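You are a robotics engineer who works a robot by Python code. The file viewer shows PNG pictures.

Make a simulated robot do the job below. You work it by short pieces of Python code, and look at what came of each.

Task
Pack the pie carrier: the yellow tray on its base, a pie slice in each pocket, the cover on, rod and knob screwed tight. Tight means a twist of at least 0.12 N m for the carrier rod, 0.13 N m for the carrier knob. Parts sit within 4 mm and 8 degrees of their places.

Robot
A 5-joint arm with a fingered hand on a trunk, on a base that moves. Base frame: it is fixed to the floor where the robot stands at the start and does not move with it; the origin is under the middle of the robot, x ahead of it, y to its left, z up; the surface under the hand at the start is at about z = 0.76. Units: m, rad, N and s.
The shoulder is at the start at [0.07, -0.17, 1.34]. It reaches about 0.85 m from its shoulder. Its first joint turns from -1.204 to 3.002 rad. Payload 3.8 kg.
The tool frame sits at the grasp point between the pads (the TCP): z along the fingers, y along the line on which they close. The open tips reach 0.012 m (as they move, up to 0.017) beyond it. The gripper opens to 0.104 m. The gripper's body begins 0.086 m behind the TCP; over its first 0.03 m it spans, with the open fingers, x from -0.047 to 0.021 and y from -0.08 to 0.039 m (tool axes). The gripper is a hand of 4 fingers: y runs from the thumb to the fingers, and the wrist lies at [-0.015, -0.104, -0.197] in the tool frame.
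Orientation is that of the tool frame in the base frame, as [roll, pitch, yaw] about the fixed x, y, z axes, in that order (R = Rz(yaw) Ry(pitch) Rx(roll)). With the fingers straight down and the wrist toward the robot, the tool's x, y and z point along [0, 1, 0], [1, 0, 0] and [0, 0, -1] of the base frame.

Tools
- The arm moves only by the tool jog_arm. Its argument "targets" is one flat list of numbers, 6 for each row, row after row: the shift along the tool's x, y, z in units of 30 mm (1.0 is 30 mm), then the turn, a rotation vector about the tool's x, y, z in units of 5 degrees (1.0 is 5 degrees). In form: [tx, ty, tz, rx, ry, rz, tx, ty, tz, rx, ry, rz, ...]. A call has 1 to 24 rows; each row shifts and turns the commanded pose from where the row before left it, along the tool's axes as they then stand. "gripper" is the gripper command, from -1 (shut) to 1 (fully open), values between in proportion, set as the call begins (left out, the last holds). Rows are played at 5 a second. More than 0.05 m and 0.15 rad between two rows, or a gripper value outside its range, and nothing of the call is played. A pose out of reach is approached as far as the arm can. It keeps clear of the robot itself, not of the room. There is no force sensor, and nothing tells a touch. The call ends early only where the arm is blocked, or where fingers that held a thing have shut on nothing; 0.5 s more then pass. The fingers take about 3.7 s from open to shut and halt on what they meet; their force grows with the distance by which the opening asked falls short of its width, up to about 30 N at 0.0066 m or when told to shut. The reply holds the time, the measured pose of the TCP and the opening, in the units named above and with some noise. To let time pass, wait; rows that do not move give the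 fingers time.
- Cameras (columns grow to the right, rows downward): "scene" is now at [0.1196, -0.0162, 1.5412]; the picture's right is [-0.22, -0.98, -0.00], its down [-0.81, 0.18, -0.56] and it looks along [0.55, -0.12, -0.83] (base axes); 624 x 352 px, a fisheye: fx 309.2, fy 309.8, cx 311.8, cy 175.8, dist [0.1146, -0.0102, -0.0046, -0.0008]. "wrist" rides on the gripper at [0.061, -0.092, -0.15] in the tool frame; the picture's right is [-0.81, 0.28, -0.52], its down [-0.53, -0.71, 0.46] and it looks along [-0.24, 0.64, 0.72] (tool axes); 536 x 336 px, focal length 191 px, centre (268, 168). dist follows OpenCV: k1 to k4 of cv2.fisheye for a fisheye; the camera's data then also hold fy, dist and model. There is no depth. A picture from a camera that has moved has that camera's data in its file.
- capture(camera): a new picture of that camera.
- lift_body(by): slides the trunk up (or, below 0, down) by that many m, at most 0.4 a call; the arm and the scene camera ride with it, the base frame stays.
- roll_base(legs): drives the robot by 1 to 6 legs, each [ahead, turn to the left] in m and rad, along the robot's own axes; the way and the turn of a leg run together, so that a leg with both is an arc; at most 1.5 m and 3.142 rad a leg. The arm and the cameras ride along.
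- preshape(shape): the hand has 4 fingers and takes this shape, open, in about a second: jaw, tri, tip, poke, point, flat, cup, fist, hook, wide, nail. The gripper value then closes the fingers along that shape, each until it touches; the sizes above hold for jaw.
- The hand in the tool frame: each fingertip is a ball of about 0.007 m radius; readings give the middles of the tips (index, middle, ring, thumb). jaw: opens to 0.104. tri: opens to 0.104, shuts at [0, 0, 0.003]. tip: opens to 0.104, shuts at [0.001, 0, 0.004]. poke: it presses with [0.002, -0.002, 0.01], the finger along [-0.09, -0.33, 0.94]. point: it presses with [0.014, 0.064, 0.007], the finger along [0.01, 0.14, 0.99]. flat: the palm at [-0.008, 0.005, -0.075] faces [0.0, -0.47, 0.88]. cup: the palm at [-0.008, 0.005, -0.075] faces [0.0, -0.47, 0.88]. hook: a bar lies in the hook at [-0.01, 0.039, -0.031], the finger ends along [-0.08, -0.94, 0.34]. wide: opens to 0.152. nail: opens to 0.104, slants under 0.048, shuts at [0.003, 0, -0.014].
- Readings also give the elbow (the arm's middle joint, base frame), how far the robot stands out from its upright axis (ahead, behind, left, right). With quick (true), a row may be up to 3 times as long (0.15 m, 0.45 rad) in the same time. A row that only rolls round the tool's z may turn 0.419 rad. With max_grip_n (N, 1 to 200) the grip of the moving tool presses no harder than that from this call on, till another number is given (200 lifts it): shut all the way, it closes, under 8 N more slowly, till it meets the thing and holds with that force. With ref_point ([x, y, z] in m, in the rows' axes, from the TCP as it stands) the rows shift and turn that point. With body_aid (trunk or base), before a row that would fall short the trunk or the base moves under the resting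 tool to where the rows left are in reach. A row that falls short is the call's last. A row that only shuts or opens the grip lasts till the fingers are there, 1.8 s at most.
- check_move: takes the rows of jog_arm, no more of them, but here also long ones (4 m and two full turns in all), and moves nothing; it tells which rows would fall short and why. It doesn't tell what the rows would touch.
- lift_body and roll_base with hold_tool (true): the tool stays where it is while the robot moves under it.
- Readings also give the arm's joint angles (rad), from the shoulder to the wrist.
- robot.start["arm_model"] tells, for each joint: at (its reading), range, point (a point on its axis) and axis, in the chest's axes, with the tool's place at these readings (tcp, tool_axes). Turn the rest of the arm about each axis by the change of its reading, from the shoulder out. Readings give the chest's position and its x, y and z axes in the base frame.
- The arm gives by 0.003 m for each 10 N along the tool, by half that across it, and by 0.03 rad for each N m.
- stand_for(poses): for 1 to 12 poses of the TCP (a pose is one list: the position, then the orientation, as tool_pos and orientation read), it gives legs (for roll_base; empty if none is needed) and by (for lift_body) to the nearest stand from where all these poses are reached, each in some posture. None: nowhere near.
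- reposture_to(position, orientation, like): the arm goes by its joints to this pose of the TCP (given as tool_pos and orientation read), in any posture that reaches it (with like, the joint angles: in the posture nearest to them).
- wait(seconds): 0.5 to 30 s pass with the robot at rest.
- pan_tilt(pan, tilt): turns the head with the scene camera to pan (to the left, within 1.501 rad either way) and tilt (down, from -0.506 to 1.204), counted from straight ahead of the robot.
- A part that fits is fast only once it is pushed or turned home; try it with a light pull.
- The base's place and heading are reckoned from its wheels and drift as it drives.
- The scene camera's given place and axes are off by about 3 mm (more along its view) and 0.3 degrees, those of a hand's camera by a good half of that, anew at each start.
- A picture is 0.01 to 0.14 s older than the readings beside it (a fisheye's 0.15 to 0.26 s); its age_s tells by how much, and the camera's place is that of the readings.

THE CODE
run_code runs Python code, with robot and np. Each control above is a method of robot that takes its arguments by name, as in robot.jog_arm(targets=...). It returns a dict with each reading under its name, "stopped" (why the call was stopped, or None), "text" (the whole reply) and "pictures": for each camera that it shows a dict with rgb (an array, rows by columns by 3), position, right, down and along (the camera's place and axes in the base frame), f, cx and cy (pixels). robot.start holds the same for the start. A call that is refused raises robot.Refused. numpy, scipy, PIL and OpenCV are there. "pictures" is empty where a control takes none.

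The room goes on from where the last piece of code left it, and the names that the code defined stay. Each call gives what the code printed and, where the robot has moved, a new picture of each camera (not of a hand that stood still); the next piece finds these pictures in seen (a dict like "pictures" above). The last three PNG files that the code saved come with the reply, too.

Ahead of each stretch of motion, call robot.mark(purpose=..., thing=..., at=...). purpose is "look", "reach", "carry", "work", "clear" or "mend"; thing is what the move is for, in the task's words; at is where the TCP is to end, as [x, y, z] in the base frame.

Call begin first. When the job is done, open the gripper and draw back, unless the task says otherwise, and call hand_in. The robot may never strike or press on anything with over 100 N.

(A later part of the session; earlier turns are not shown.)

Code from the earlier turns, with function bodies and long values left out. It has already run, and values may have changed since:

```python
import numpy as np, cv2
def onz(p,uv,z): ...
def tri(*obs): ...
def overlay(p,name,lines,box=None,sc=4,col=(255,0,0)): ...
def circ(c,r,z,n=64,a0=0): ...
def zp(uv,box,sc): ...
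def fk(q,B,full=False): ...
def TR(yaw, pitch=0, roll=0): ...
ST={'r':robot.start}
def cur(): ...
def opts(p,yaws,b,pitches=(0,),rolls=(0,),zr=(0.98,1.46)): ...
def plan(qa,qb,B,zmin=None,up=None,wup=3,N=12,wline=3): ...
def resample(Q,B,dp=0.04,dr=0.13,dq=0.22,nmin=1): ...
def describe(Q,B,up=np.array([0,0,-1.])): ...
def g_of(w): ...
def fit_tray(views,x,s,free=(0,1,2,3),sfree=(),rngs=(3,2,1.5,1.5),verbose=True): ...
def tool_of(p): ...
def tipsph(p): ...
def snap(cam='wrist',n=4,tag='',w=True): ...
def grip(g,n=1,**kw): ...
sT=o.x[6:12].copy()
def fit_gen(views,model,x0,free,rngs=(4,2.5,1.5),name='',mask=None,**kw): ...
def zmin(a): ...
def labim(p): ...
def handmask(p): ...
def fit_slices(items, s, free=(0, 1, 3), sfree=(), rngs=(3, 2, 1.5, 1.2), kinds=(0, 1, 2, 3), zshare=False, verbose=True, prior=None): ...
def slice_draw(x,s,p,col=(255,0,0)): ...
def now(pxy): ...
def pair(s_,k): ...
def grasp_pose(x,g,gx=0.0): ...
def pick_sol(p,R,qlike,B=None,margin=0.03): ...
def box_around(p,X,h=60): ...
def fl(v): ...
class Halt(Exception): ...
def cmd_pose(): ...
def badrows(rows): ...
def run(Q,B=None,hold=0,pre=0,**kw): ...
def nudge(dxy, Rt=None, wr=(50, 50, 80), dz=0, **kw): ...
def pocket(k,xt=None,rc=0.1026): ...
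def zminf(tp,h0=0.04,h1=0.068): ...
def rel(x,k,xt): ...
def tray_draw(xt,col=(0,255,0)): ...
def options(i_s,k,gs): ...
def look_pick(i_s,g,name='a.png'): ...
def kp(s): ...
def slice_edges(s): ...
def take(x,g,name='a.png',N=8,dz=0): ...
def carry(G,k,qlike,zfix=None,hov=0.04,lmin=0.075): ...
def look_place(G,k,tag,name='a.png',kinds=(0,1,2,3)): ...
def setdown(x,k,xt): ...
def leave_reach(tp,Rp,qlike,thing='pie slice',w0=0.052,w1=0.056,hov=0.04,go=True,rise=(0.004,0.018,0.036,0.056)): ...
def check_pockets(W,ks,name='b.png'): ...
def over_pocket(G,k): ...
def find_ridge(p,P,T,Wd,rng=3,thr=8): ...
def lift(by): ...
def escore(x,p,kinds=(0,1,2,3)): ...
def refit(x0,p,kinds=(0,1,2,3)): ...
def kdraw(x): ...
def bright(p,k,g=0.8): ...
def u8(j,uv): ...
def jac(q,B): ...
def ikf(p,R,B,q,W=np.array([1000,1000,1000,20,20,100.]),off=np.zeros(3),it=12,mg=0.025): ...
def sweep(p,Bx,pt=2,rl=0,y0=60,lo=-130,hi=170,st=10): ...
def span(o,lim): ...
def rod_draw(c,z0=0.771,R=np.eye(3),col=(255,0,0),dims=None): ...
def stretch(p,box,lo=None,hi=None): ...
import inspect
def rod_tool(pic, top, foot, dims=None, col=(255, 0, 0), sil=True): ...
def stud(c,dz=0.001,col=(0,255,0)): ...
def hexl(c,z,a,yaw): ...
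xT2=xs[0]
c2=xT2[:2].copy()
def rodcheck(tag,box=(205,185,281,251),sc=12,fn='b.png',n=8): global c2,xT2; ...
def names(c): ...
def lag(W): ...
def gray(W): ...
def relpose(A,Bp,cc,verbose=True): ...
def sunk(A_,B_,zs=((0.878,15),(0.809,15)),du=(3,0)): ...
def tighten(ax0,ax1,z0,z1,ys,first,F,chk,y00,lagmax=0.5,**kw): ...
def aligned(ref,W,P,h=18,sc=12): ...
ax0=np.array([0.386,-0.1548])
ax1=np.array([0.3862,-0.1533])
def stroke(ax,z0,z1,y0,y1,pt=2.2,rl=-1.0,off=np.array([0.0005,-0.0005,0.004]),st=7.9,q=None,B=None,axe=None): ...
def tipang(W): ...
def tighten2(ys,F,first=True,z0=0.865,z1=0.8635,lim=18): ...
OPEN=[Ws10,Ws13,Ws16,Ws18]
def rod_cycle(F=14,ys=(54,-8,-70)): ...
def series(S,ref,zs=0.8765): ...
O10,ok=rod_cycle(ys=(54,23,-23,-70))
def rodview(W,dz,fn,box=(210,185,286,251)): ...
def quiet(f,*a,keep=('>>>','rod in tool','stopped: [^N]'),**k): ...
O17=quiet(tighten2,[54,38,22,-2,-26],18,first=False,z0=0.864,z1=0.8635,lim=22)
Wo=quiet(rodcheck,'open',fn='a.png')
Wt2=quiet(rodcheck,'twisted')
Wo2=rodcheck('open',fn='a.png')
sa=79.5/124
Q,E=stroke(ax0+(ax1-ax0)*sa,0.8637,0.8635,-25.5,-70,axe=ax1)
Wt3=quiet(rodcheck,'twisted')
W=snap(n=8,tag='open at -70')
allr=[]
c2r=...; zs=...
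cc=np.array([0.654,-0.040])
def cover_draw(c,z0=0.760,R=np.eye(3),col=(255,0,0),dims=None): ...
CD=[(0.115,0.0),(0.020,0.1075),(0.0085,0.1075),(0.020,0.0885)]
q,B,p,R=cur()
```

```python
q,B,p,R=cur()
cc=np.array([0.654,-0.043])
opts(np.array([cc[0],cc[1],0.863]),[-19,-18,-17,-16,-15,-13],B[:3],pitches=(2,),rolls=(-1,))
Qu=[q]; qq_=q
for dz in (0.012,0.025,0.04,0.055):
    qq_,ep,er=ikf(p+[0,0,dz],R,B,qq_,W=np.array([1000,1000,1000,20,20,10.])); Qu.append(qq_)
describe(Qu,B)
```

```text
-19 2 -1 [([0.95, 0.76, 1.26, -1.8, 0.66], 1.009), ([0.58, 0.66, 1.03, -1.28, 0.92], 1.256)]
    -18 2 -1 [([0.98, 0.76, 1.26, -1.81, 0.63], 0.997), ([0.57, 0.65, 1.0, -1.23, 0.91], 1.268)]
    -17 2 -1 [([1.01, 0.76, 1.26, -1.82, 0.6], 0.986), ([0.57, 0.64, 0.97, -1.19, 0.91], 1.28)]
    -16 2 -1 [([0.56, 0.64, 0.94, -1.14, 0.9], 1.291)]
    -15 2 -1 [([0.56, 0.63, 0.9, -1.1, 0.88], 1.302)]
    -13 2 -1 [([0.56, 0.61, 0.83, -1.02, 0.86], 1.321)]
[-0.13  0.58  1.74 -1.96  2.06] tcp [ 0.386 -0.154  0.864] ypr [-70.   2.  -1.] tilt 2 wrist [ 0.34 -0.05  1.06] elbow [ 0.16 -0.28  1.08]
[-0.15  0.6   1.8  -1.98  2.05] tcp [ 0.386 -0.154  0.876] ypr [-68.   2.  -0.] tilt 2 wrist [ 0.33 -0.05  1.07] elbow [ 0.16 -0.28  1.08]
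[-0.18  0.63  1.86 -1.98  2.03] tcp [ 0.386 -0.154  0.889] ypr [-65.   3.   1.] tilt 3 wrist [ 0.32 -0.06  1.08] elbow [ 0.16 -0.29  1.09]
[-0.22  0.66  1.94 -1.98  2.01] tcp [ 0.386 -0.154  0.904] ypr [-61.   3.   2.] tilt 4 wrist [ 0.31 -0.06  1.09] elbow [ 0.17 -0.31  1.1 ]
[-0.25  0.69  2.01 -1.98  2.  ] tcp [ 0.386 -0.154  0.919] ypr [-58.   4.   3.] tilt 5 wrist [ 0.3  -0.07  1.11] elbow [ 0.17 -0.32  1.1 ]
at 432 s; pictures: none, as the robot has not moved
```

```python
Rg=TR(-17,2,-1)
qg,zg=pick_sol(np.array([cc[0],cc[1],0.863]),Rg,[0.57,0.64,0.97,-1.19,0.91]); print(qg,zg)
Q=plan(Qu[3],qg,B,zmin=0.92,up=np.array([0,0,-1.]),wup=0.5)
Qall=[Qu[0],Qu[2]]+list(resample(np.vstack([Qu[2:3],Q]),B))
describe(Qall,B)
```

```text
[ 0.5653  0.6422  0.9666 -1.1872  0.9054] 1.2799040504836032
[-0.13  0.58  1.74 -1.96  2.06] tcp [ 0.386 -0.154  0.864] ypr [-70.   2.  -1.] tilt 2 wrist [ 0.34 -0.05  1.06] elbow [ 0.16 -0.28  1.08]
[-0.18  0.63  1.86 -1.98  2.03] tcp [ 0.386 -0.154  0.889] ypr [-65.   3.   1.] tilt 3 wrist [ 0.32 -0.06  1.08] elbow [ 0.16 -0.29  1.09]
[-0.22  0.65  1.94 -1.98  2.03] tcp [ 0.382 -0.156  0.901] ypr [-62.   3.   2.] tilt 4 wrist [ 0.31 -0.06  1.09] elbow [ 0.16 -0.31  1.1 ]
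[-0.15  0.68  1.91 -1.96  1.93] tcp [ 0.411 -0.142  0.917] ypr [-58.   4.   2.] tilt 4 wrist [ 0.33 -0.05  1.11] elbow [ 0.18 -0.3   1.1 ]
[-0.07  0.69  1.84 -1.92  1.82] tcp [ 0.443 -0.128  0.928] ypr [-54.   4.   2.] tilt 4 wrist [ 0.36 -0.05  1.12] elbow [ 0.2  -0.28  1.1 ]
[ 0.02  0.69  1.75 -1.85  1.7 ] tcp [ 0.475 -0.113  0.934] ypr [-50.   3.   1.] tilt 3 wrist [ 0.39 -0.04  1.13] elbow [ 0.21 -0.26  1.1 ]
[ 0.11  0.69  1.63 -1.76  1.57] tcp [ 0.508 -0.098  0.937] ypr [-45.   2.   1.] tilt 2 wrist [ 0.42 -0.03  1.13] elbow [ 0.23 -0.24  1.11]
[ 0.21  0.68  1.5  -1.66  1.43] tcp [ 0.542 -0.084  0.939] ypr [-40.   1.   0.] tilt 1 wrist [ 0.45 -0.03  1.13] elbow [ 0.24 -0.22  1.11]
[ 0.31  0.67  1.36 -1.54  1.29] tcp [ 0.576 -0.071  0.94 ] ypr [-34.   1.  -0.] tilt 1 wrist [ 0.48 -0.02  1.14] elbow [ 0.26 -0.2   1.12]
[ 0.42  0.66  1.2  -1.4   1.13] tcp [ 0.609 -0.059  0.942] ypr [-27.   1.  -0.] tilt 1 wrist [ 0.51 -0.02  1.14] elbow [ 0.27 -0.18  1.13]
[ 0.52  0.65  1.04 -1.26  0.98] tcp [ 0.64  -0.048  0.946] ypr [-20.   1.  -1.] tilt 2 wrist [ 0.53 -0.02  1.14] elbow [ 0.28 -0.16  1.14]
[ 0.57  0.64  0.97 -1.19  0.91] tcp [ 0.654 -0.043  0.948] ypr [-17.   2.  -1.] tilt 2 wrist [ 0.54 -0.02  1.14] elbow [ 0.29 -0.15  1.15]
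at 432 s; pictures: none, as the robot has not moved
```

```python
robot.mark(purpose='reach',thing='cover',at=[0.654,-0.043,0.863])
run(np.array(Qall[1:]),gripper=g_of(0.062))
Wc1=snap(n=8,tag='over cover')
overlay(Wc1,'a.png',cover_draw(cc),(100,150,340,336),4)
overlay(Wc1,'b.png',cover_draw(cc),(195,185,275,265),11)
```

```text
t 434.5 stopped: None | pos [0.6541, -0.0416, 0.949] ypr [-16.8    1.98  -1.03] w 0.0594 q [ 0.564  0.642  0.972 -1.19   0.902] B [-0.1496 -0.0951  0.8713  1.3646]
  err mm [0.  1.5 1.2] deg [-0.02  0.04  0.2 ]
at 435 s; pictures: scene, wrist, a.png, b.png
```

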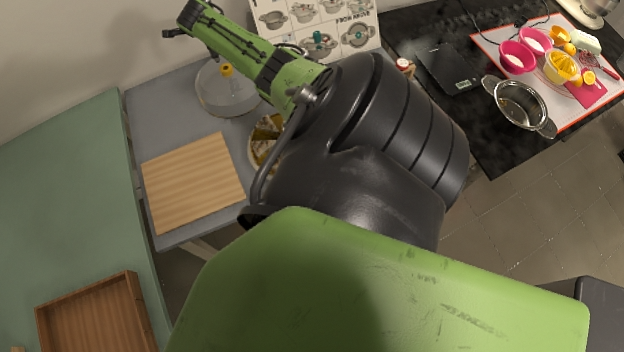

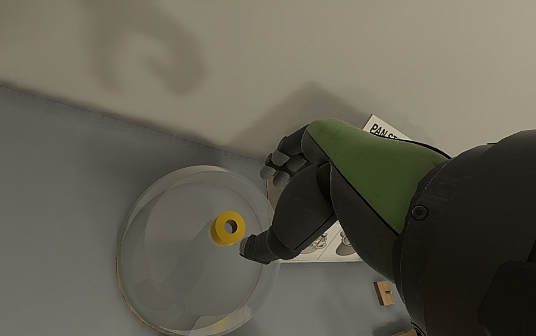

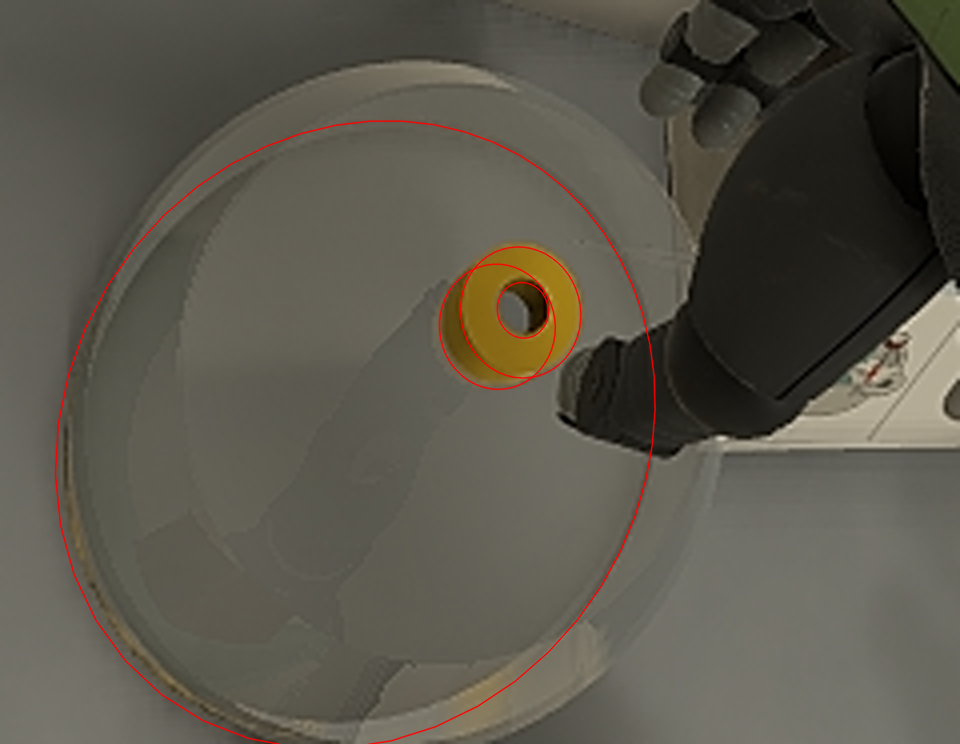

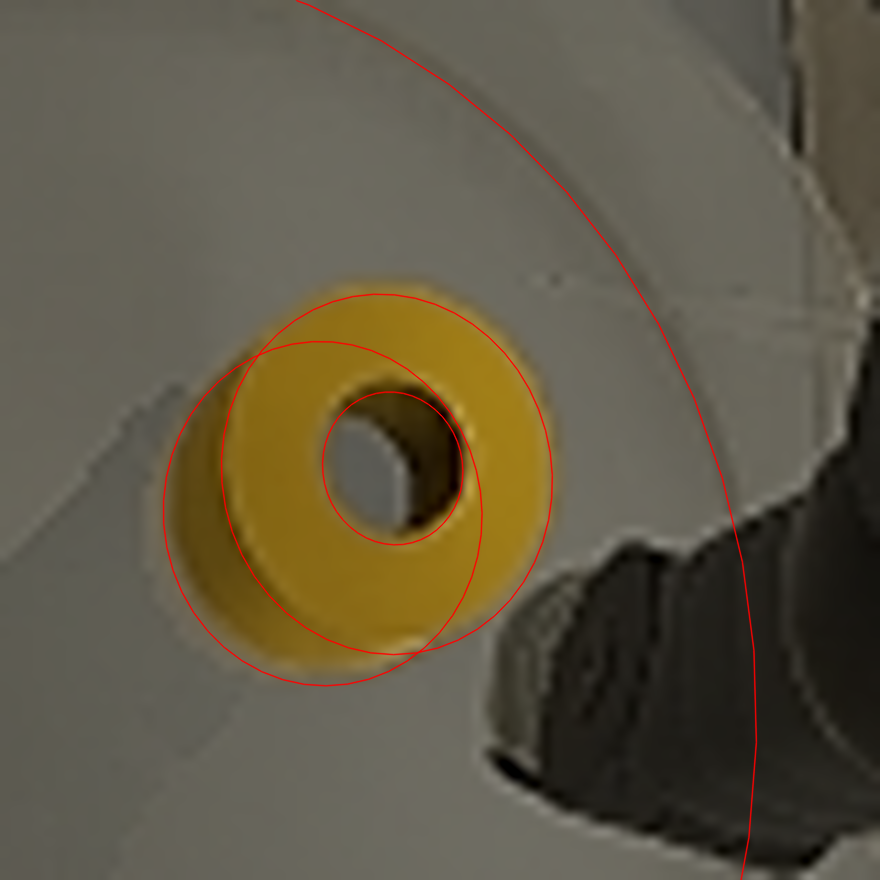

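```python
u1=zp((394,459),(195,185,275,265),11); u2=zp((600,225),(150,5,310,145),6); u3=zp((690,367),(190,20,350,160),6)
Pb=tri((Wc1,u1),(Wo,u2),(O17[1],u3)); print(Pb)
p,R=tool_of(Wc1); print(p,cmd_pose()[0], onz(Wc1,u1,0.8675))
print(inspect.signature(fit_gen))
```

```text
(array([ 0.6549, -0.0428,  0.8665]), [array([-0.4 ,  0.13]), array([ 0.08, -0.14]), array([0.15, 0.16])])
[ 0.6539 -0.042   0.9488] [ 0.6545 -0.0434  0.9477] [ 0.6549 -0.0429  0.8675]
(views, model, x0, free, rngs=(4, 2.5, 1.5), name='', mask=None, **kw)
at 435 s; pictures: scene, wrist
```

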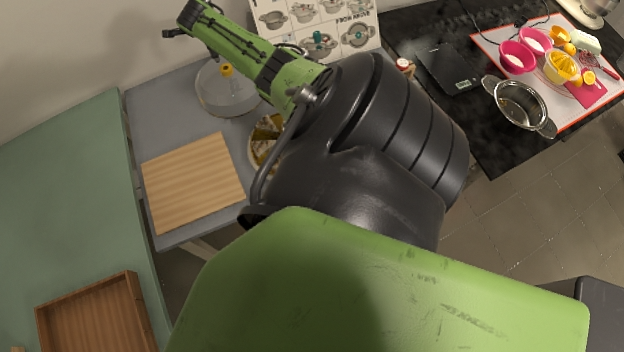

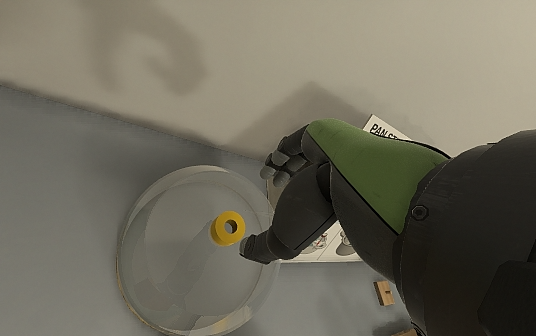

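```python
lift(-0.086)
Wc2=snap(n=8,tag='at cover')
cc=np.array([0.6549,-0.0429])
box=(215,160,305,260)
overlay(stretch(Wc2,box),'b.png',cover_draw(cc,0.7595)+tipsph(Wc2),box,9)
print(tool_of(Wc2)[0],ST['r']['fingertips'])
```

```text
t 436.5 stopped: None | pos [0.6529, -0.0445, 0.864] ypr [-17.03   2.15  -0.97] w 0.0594 q [ 0.56   0.644  0.976 -1.19   0.908] B [-0.149  -0.0956  0.8713  1.2799]
[ 0.6534 -0.0448  0.8625] [[0.0089, 0.038, 0.0045], [-0.009, 0.0378, 0.0039], [-0.0249, -0.0071, -0.0549], [0.0, -0.04, 0.0031]]
at 437 s; pictures: scene, wrist, b.png
```

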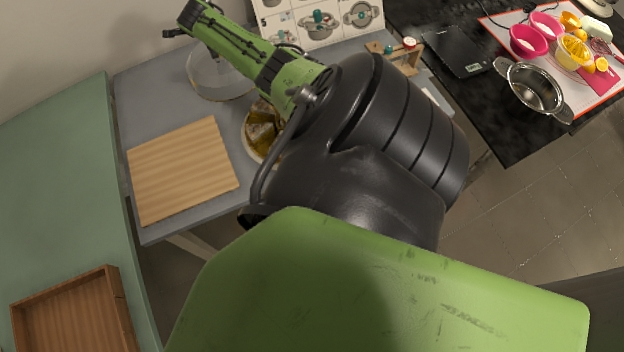

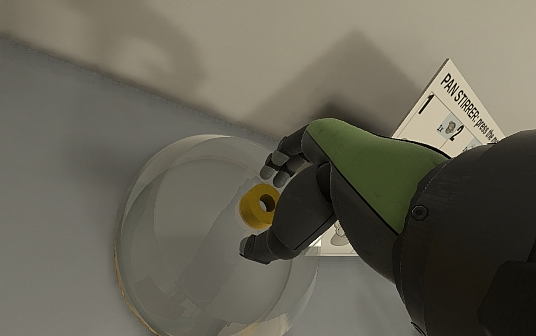

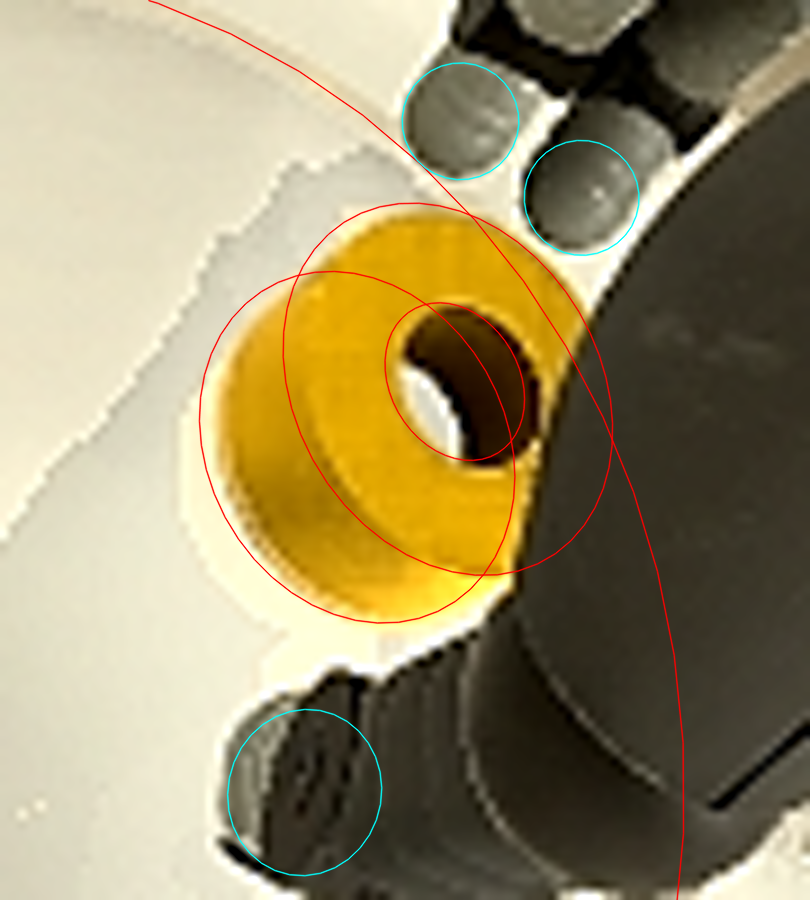

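```python
grip(-1,1,max_grip_n=18)
Wc3=snap(n=8,tag='cover gripped')
robot.mark(purpose='carry',thing='cover',at=[0.386,-0.154,0.873])
lift(0.03)
Wc4=snap(n=8,tag='cover lifted')
bx=(100,120,340,336)
overlay(stretch(Wc3,bx),'a.png',[],bx,4)
overlay(stretch(Wc4,bx),'b.png',[],bx,4)
overlay(stretch(Wc4,box),'c.png',tipsph(Wc4),box,9)
print(ST['r']['fingertips'])
```

```text
t 438.9 stopped: None | pos [0.6535, -0.0449, 0.8621] ypr [-16.91   1.98  -1.03] w 0.0328 q [ 0.56   0.642  0.974 -1.189  0.908] B [-0.1486 -0.0957  0.8713  1.2799]
  tips [[0.0086, 0.0247, 0.0037], [-0.0089, 0.0231, 0.0042], [-0.0256, -0.0066, -0.0609], [0.0002, -0.0245, 0.0029]]
t 440.4 stopped: None | pos [0.6539, -0.0436, 0.8908] ypr [-16.97   1.92  -1.03] w 0.0323 q [ 0.559  0.642  0.976 -1.19   0.908] B [-0.1487 -0.0951  0.8713  1.3091]
[[0.0088, 0.0233, 0.0037], [-0.0087, 0.0228, 0.0045], [-0.0248, -0.0035, -0.0653], [0.0014, -0.0243, 0.0028]]
at 441 s; pictures: scene, wrist, a.png, b.png, c.png
```

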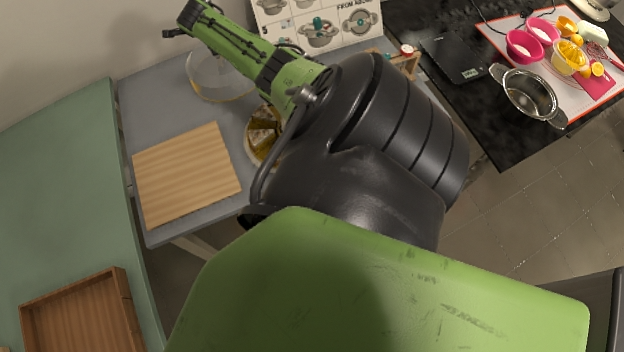

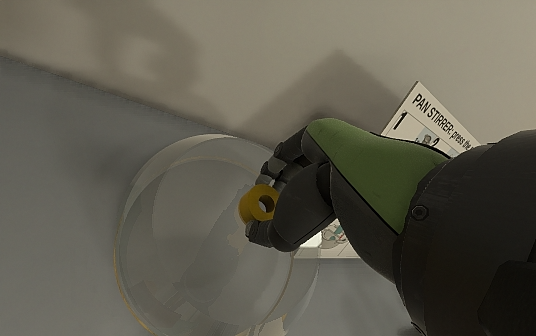

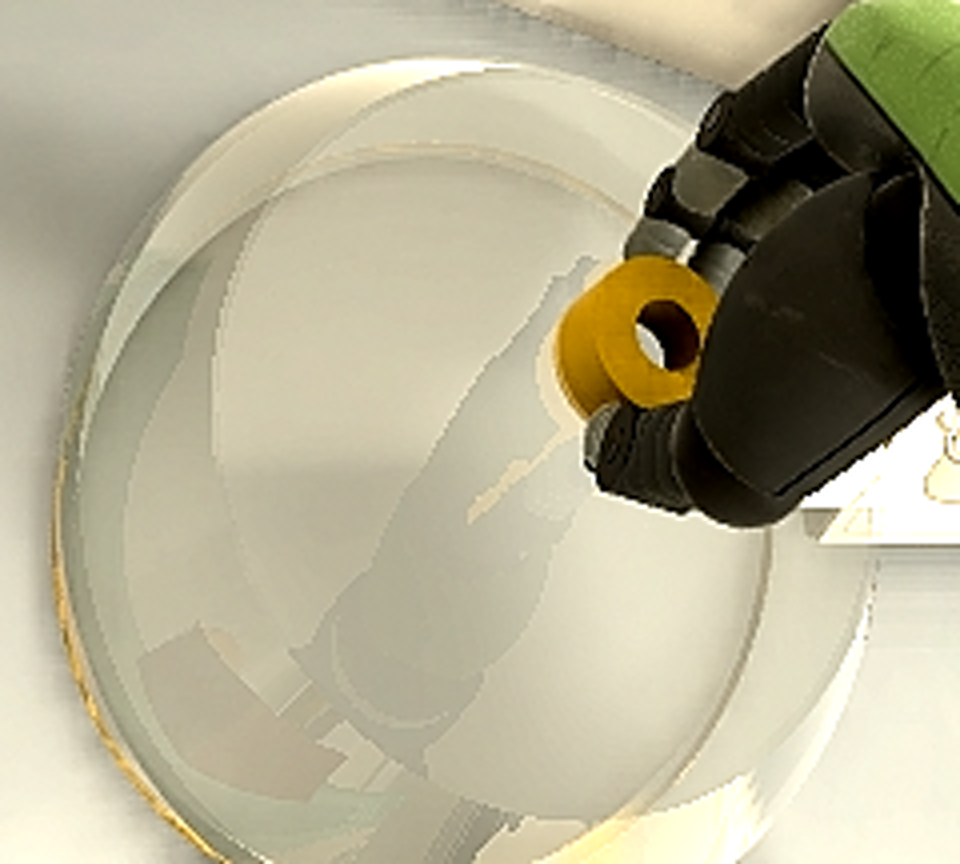

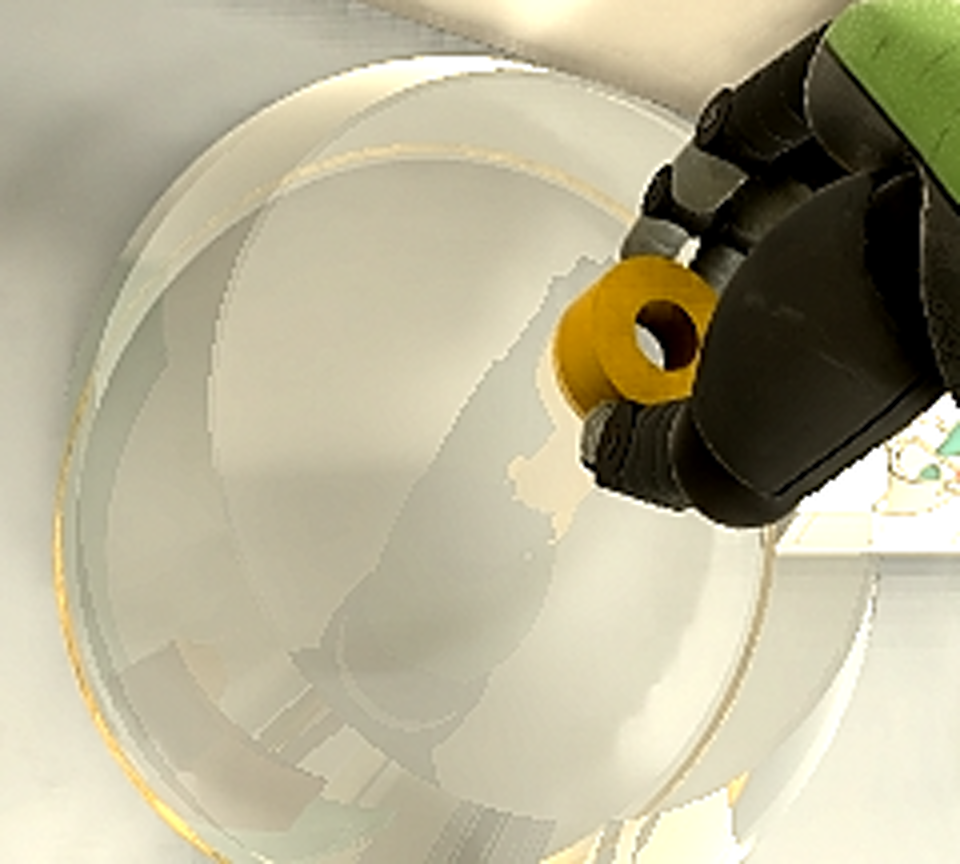

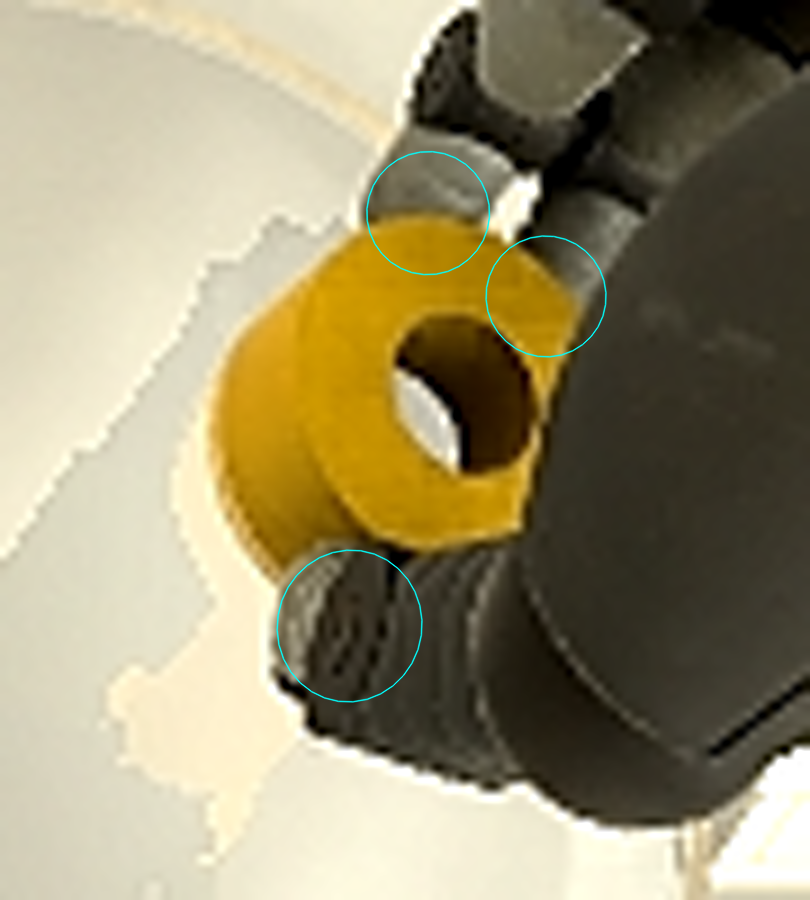

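```python
p3,R3=tool_of(Wc3); p4,R4=tool_of(Wc4)
uh=zp((464,393),box,9)
Ph=onz(Wc4,uh,p4[2]+0.0043); CT=R4.T@(Ph-p4); CA=R3.T@np.array([0,0,-1.]); print(CT,CA)
def cover_tool(pic,col=(255,0,0),dims=None):
    p,R=tool_of(pic); a=-R@CA; f=p+R@(CT+CA*0.1075)
    u=np.cross(a,[1,0,0]);u/=np.linalg.norm(u);v=np.cross(a,u); Mx=np.c_[u,v,a]
    return [(circ((0,0),rr,hh,64)@Mx.T+f,col) for rr,hh in (dims or CD)]
CD=[(0.113,0.0),(0.020,0.1075),(0.0085,0.1075),(0.020,0.0885)]
overlay(stretch(Wc4,bx),'b.png',cover_tool(Wc4),bx,4)
q,B,p,R=cur()
opts(np.array([0.386,-0.1545,0.873]),range(-70,20,10),B[:3],pitches=(2,),rolls=(-1,))
B2=np.r_[B[:3],1.455]
qg,zg=pick_sol(np.array([0.386,-0.1545,0.873]),TR(-50,2,-1),[-0.28,0.64,1.85,-1.75,1.85]); print(qg,zg)
def zf(P):
    d=np.linalg.norm(P[:2]-[0.386,-0.1545]); return 0.965+0.055*min(1,d/0.085)
Q=plan(q,qg,B2,zmin=zf,up=-CA,wup=1.5)
Qr=resample(Q,B2,dp=0.03)
describe(Qr,B2,-CA)
for qq_ in Qr:
    pp,RR=fk(qq_,B2)[:2]; a=-RR@CA; f=pp+RR@(CT+CA*0.1075)
    u=np.cross(a,[1,0,0]);u/=np.linalg.norm(u);v=np.cross(a,u); ring=circ((0,0),0.112,0,180)@np.c_[u,v,a].T+f
    k=np.argmin(np.linalg.norm(ring[:,:2]-[0.386,-0.1545],axis=1)); print(round(np.linalg.norm(f[:2]-[0.386,-0.1545]),3),'rim z near rod',round(ring[k,2],3),'lowest',round(ring[:,2].min(),3))
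```

```text
[ 0.0008  0.0003 -0.0043] [ 0.018  -0.0366  0.9992]
    -70 2 -1 [([-0.14, 0.58, 1.75, -1.96, 2.06], 1.374)]
    -60 2 -1 [([-0.2, 0.63, 1.85, -1.92, 1.96], 1.359)]
    -50 2 -1 [([-0.28, 0.67, 1.93, -1.83, 1.87], 1.353)]
    -40 2 -1 [([-0.35, 0.71, 1.97, -1.71, 1.78], 1.354)]
    -30 2 -1 [([-0.42, 0.75, 1.99, -1.57, 1.71], 1.358)]
    -20 2 -1 [([-0.5, 0.79, 2.0, -1.42, 1.64], 1.364)]
    -10 2 -1 [([-0.57, 0.84, 1.99, -1.25, 1.57], 1.37)]
    0 2 -1 [([-0.63, 0.9, 1.97, -1.08, 1.51], 1.375)]
    10 2 -1 [([-0.92, 1.35, 2.1, -0.97, 1.9], 1.326), ([-0.69, 0.95, 1.94, -0.9, 1.45], 1.38)]
[-0.2757  0.6691  1.9252 -1.8311  1.8666] 1.3530422029957634
[ 0.51  0.65  1.06 -1.25  0.97] tcp [ 0.641 -0.048  1.038] ypr [-19.   2.  -1.] tilt 0 wrist [ 0.53 -0.02  1.23] elbow [ 0.28 -0.16  1.23]
[ 0.41  0.66  1.21 -1.37  1.08] tcp [ 0.615 -0.056  1.037] ypr [-23.   2.  -1.] tilt 0 wrist [ 0.51 -0.02  1.23] elbow [ 0.27 -0.18  1.22]
[ 0.33  0.67  1.34 -1.47  1.18] tcp [ 0.589 -0.065  1.037] ypr [-27.   2.  -1.] tilt 0 wrist [ 0.48 -0.02  1.23] elbow [ 0.26 -0.2   1.21]
[ 0.25  0.68  1.46 -1.56  1.28] tcp [ 0.563 -0.073  1.036] ypr [-31.   2.  -1.] tilt 0 wrist [ 0.46 -0.03  1.23] elbow [ 0.25 -0.22  1.21]
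[ 0.17  0.69  1.56 -1.64  1.37] tcp [ 0.537 -0.082  1.034] ypr [-34.   2.  -1.] tilt 0 wrist [ 0.44 -0.03  1.23] elbow [ 0.24 -0.23  1.2 ]
[ 0.1   0.69  1.66 -1.71  1.45] tcp [ 0.511 -0.092  1.03 ] ypr [-37.   3.  -1.] tilt 1 wrist [ 0.41 -0.03  1.22] elbow [ 0.23 -0.25  1.2 ]
[ 0.02  0.7   1.74 -1.76  1.54] tcp [ 0.486 -0.103  1.025] ypr [-40.   3.  -1.] tilt 1 wrist [ 0.39 -0.04  1.22] elbow [ 0.22 -0.26  1.2 ]
[-0.05  0.7   1.8  -1.8   1.62] tcp [ 0.463 -0.114  1.017] ypr [-42.   3.  -1.] tilt 1 wrist [ 0.37 -0.05  1.21] elbow [ 0.2  -0.28  1.19]
[-0.12  0.69  1.85 -1.82  1.69] tcp [ 0.44  -0.125  1.005] ypr [-44.   3.  -1.] tilt 1 wrist [ 0.35 -0.05  1.2 ] elbow [ 0.19 -0.29  1.19]
[-0.18  0.69  1.88 -1.83  1.76] tcp [ 0.419 -0.137  0.993] ypr [-46.   3.  -1.] tilt 1 wrist [ 0.33 -0.06  1.19] elbow [ 0.18 -0.3   1.19]
[-0.24  0.68  1.91 -1.83  1.83] tcp [ 0.397 -0.149  0.981] ypr [-49.   2.  -1.] tilt 0 wrist [ 0.31 -0.07  1.17] elbow [ 0.17 -0.31  1.19]
[-0.28  0.67  1.93 -1.83  1.87] tcp [ 0.386 -0.155  0.975] ypr [-50.   2.  -1.] tilt 0 wrist [ 0.31 -0.08  1.17] elbow [ 0.16 -0.32  1.19]
0.277 rim z near rod 0.935 lowest 0.935
0.25 rim z near rod 0.934 lowest 0.934
0.222 rim z near rod 0.934 lowest 0.933
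0.195 rim z near rod 0.932 lowest 0.932
0.168 rim z near rod 0.93 lowest 0.93
0.141 rim z near rod 0.926 lowest 0.926
0.115 rim z near rod 0.921 lowest 0.92
0.089 rim z near rod 0.912 lowest 0.911
0.063 rim z near rod 0.901 lowest 0.901
0.038 rim z near rod 0.89 lowest 0.889
0.013 rim z near rod 0.878 lowest 0.878
0.001 rim z near rod 0.872 lowest 0.872
at 441 s; pictures: b.png
```

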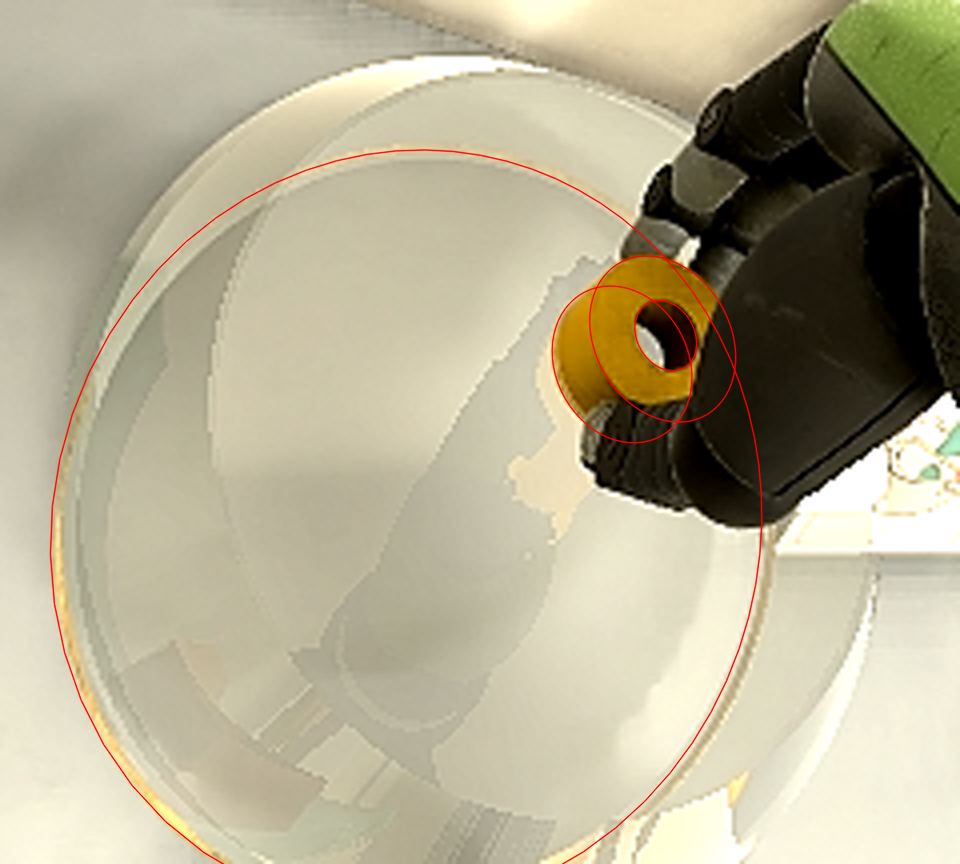

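```python
lift(1.455-cur()[1][3])
run(Qr)
Wc5=snap(n=8,tag='cover over carrier')
def base_draw(c,dz=0,col=(0,200,0)):
    return [(circ(c,0.1196,0.770+dz,64),col),(circ(c,0.1075,0.778+dz,64),col)]
c2=np.array([0.386,-0.1545])
overlay(stretch(Wc5,bx),'a.png',[],bx,4)
overlay(stretch(Wc5,bx),'b.png',cover_tool(Wc5)+base_draw(c2)+rod_draw(c2,0.7895,col=(0,0,255)),bx,4)
box2=(195,175,295,275)
overlay(stretch(Wc5,box2),'c.png',rod_draw(c2,0.7895,col=(0,0,255))+[(hexl(c2,0.802,0.0173,xT2[3]),(255,0,255))],box2,9)
```

```text
t 443.2 stopped: None | pos [0.654, -0.0435, 1.0362] ypr [-17.03   1.98  -0.97] w 0.0317 q [ 0.559  0.642  0.976 -1.192  0.908] B [-0.1477 -0.0957  0.8713  1.4551]
t 446.0 stopped: None | pos [0.3888, -0.155, 0.9748] ypr [-49.98   2.15  -0.86] w 0.0314 q [-0.272  0.672  1.916 -1.826  1.866] B [-0.1494 -0.096   0.8713  1.4561]
  err mm [ 1.4  0.2 -0.5] deg [-0.02 -0.19  0.03]
at 446 s; pictures: scene, wrist, a.png, b.png, c.png
```

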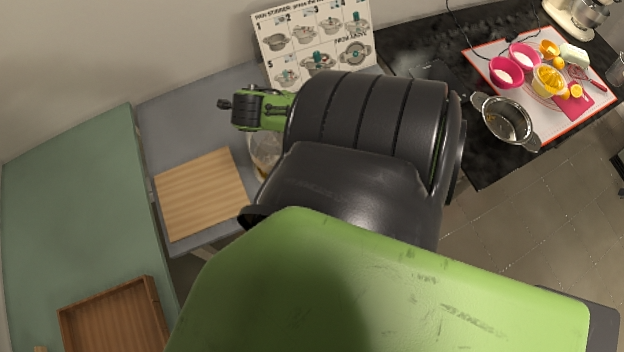

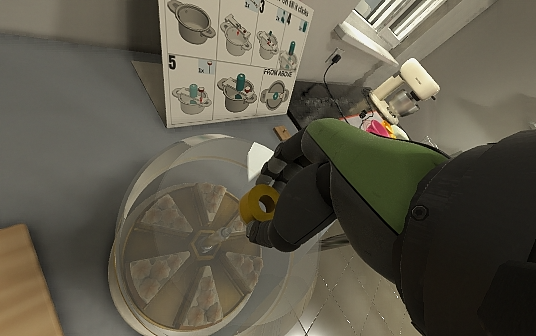

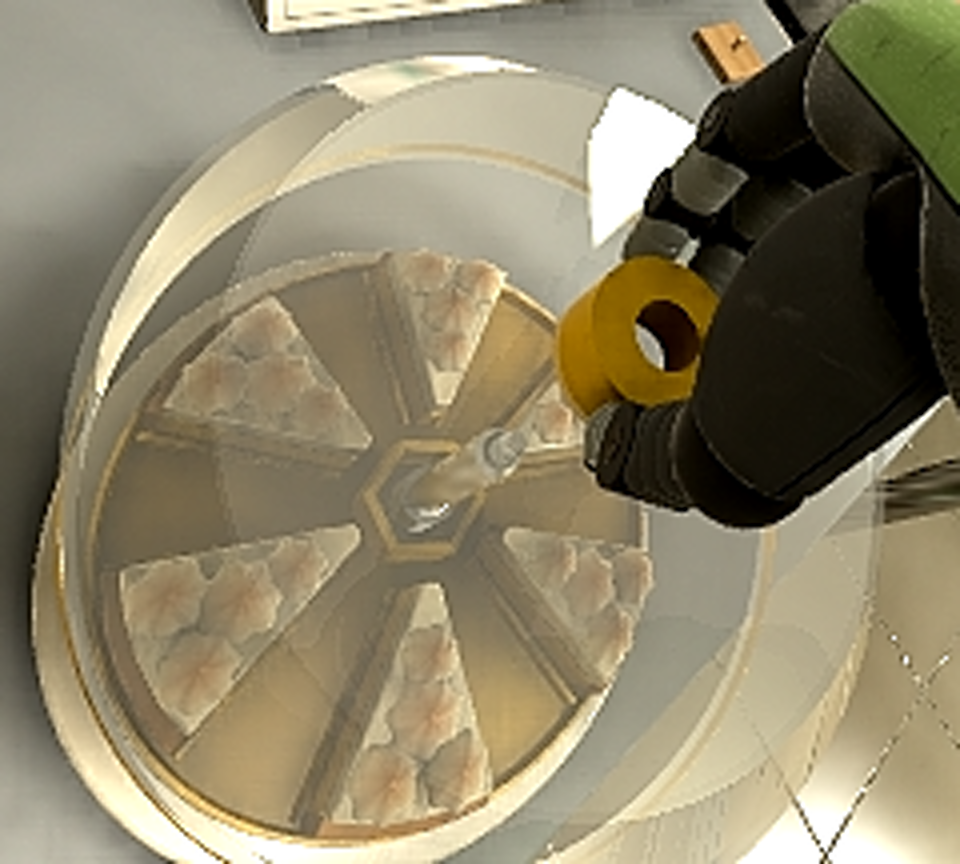

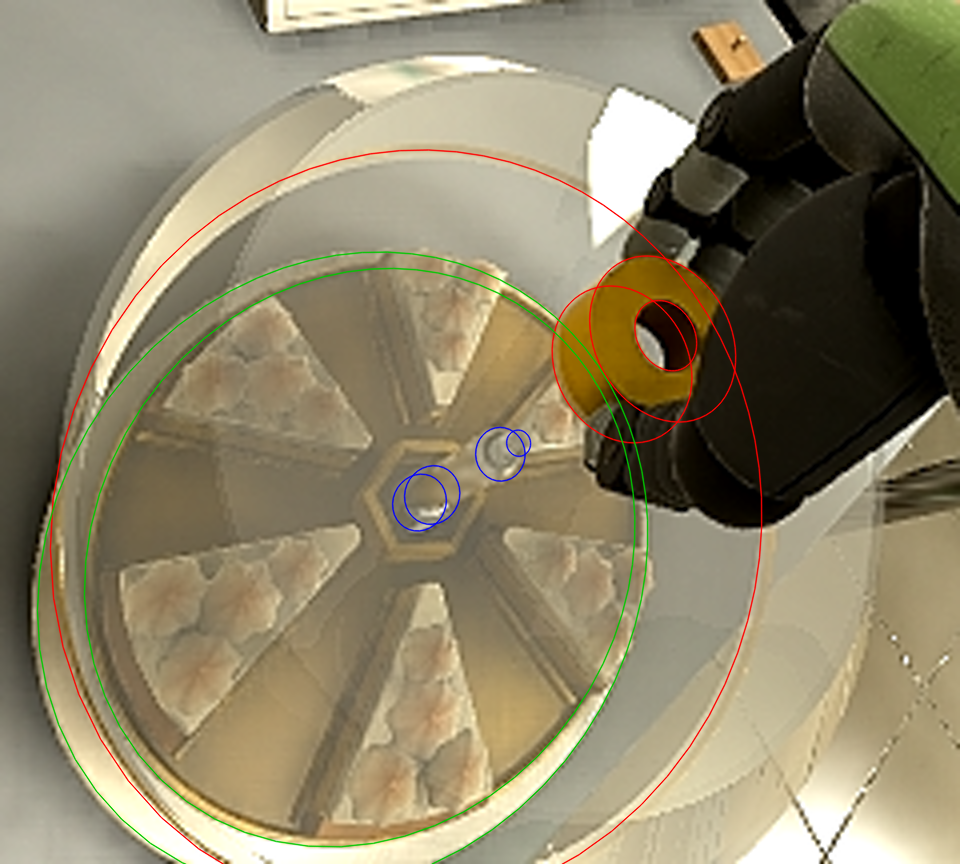

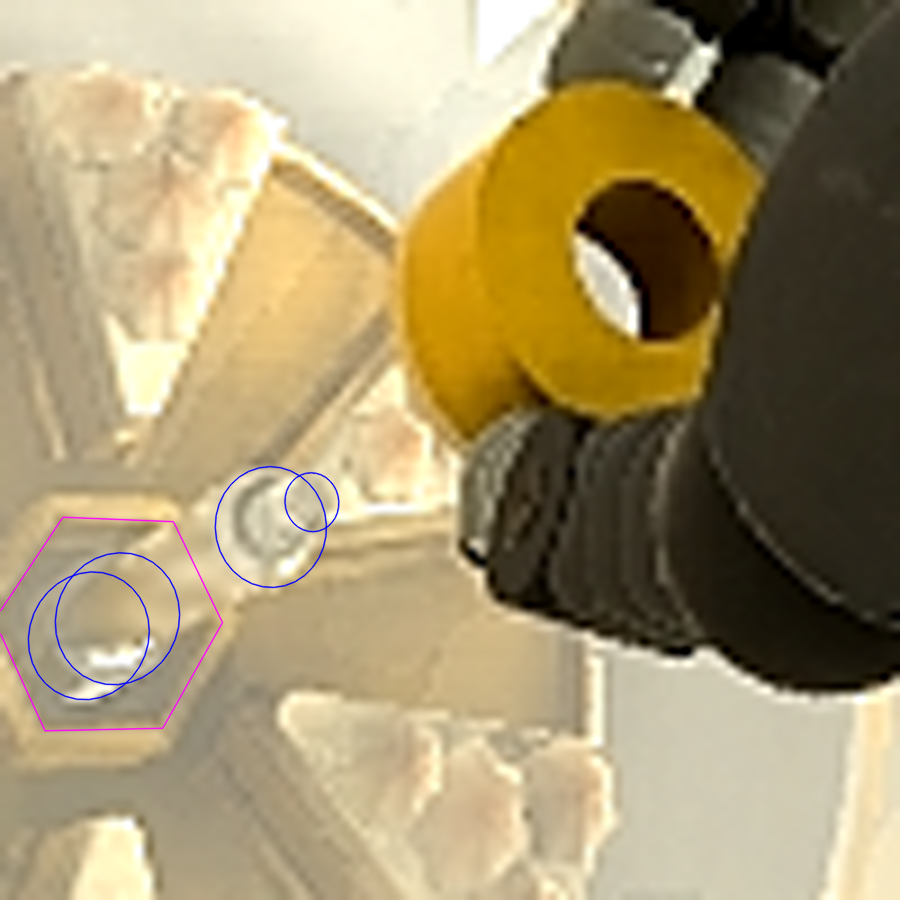

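```python
def cover_off(W,c):
    p,R=tool_of(W)
    t=p+R@CT; b=p+R@(CT+CA*0.031); r_=p+R@(CT+CA*0.1075)
    print('boss top',np.round((t-np.r_[c,0])*1000,1),'boss bottom',np.round((b-np.r_[c,0])*1000,1),'rim',np.round((r_-np.r_[c,0])*1000,1))
    return b[:2]-c
xs=fit_tray([Wc5],np.r_[c2,0.802,xT2[3],0,0],sT,free=(0,1,2,3))[0]
d=cover_off(Wc5,c2)
nudge(-d,TR(-50,2,-1))
lift(-0.047)
Wc6=snap(n=8,tag='cover above rod')
xs=fit_tray([Wc6],np.r_[c2,0.802,xT2[3],0,0],sT,free=(0,1,2,3))[0]
cover_off(Wc6,c2)
overlay(stretch(Wc6,bx),'b.png',cover_tool(Wc6)+base_draw(c2)+rod_draw(c2,0.7895,col=(0,0,255)),bx,4)
box2=(200,180,285,260)
overlay(stretch(Wc6,(200,200,250,260)),'c.png',rod_draw(c2,0.7895,col=(0,0,255))+[(hexl(c2,0.802,0.0173,xT2[3]),(255,0,255))]+cover_tool(Wc6)[1:3],box2,11)
overlay(stretch(Wc6,(200,200,250,260)),'a.png',[],box2,11)
```

```text
tray [ 0.3833 -0.1557  0.8024] yaw,tilt [-26.03   0.     0.  ] n 1 med 0.0 
boss top [  3.9   0.2 979. ] boss bottom [  3.9   0.3 948. ] rim [  3.9   0.4 871.5]
  nudge by [-3.9 -0.3  0.5] rot err [ 0.06  0.05 -0.  ]
t 447.2 stopped: None | pos [0.384, -0.1546, 0.9761] ypr [-49.8    1.98  -1.09] w 0.0314 q [-0.279  0.67   1.93  -1.833  1.868] B [-0.1489 -0.0957  0.8713  1.4561]
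  err mm [0.5 0.8 0.3] deg [-0.11 -0.01  0.15]
t 448.4 stopped: None | pos [0.3836, -0.1555, 0.9281] ypr [-49.8    1.98  -1.09] w 0.0313 q [-0.281  0.67   1.934 -1.834  1.869] B [-0.148  -0.0961  0.8713  1.4073]
tray [ 0.386  -0.1545  0.802 ] yaw,tilt [-26.01   0.     0.  ] n 0 med nan 
boss top [ -0.1  -0.9 933.3] boss bottom [ -0.1  -0.8 902.3] rim [ -0.3  -0.8 825.8]
at 449 s; pictures: scene, wrist, b.png, c.png, a.png
```

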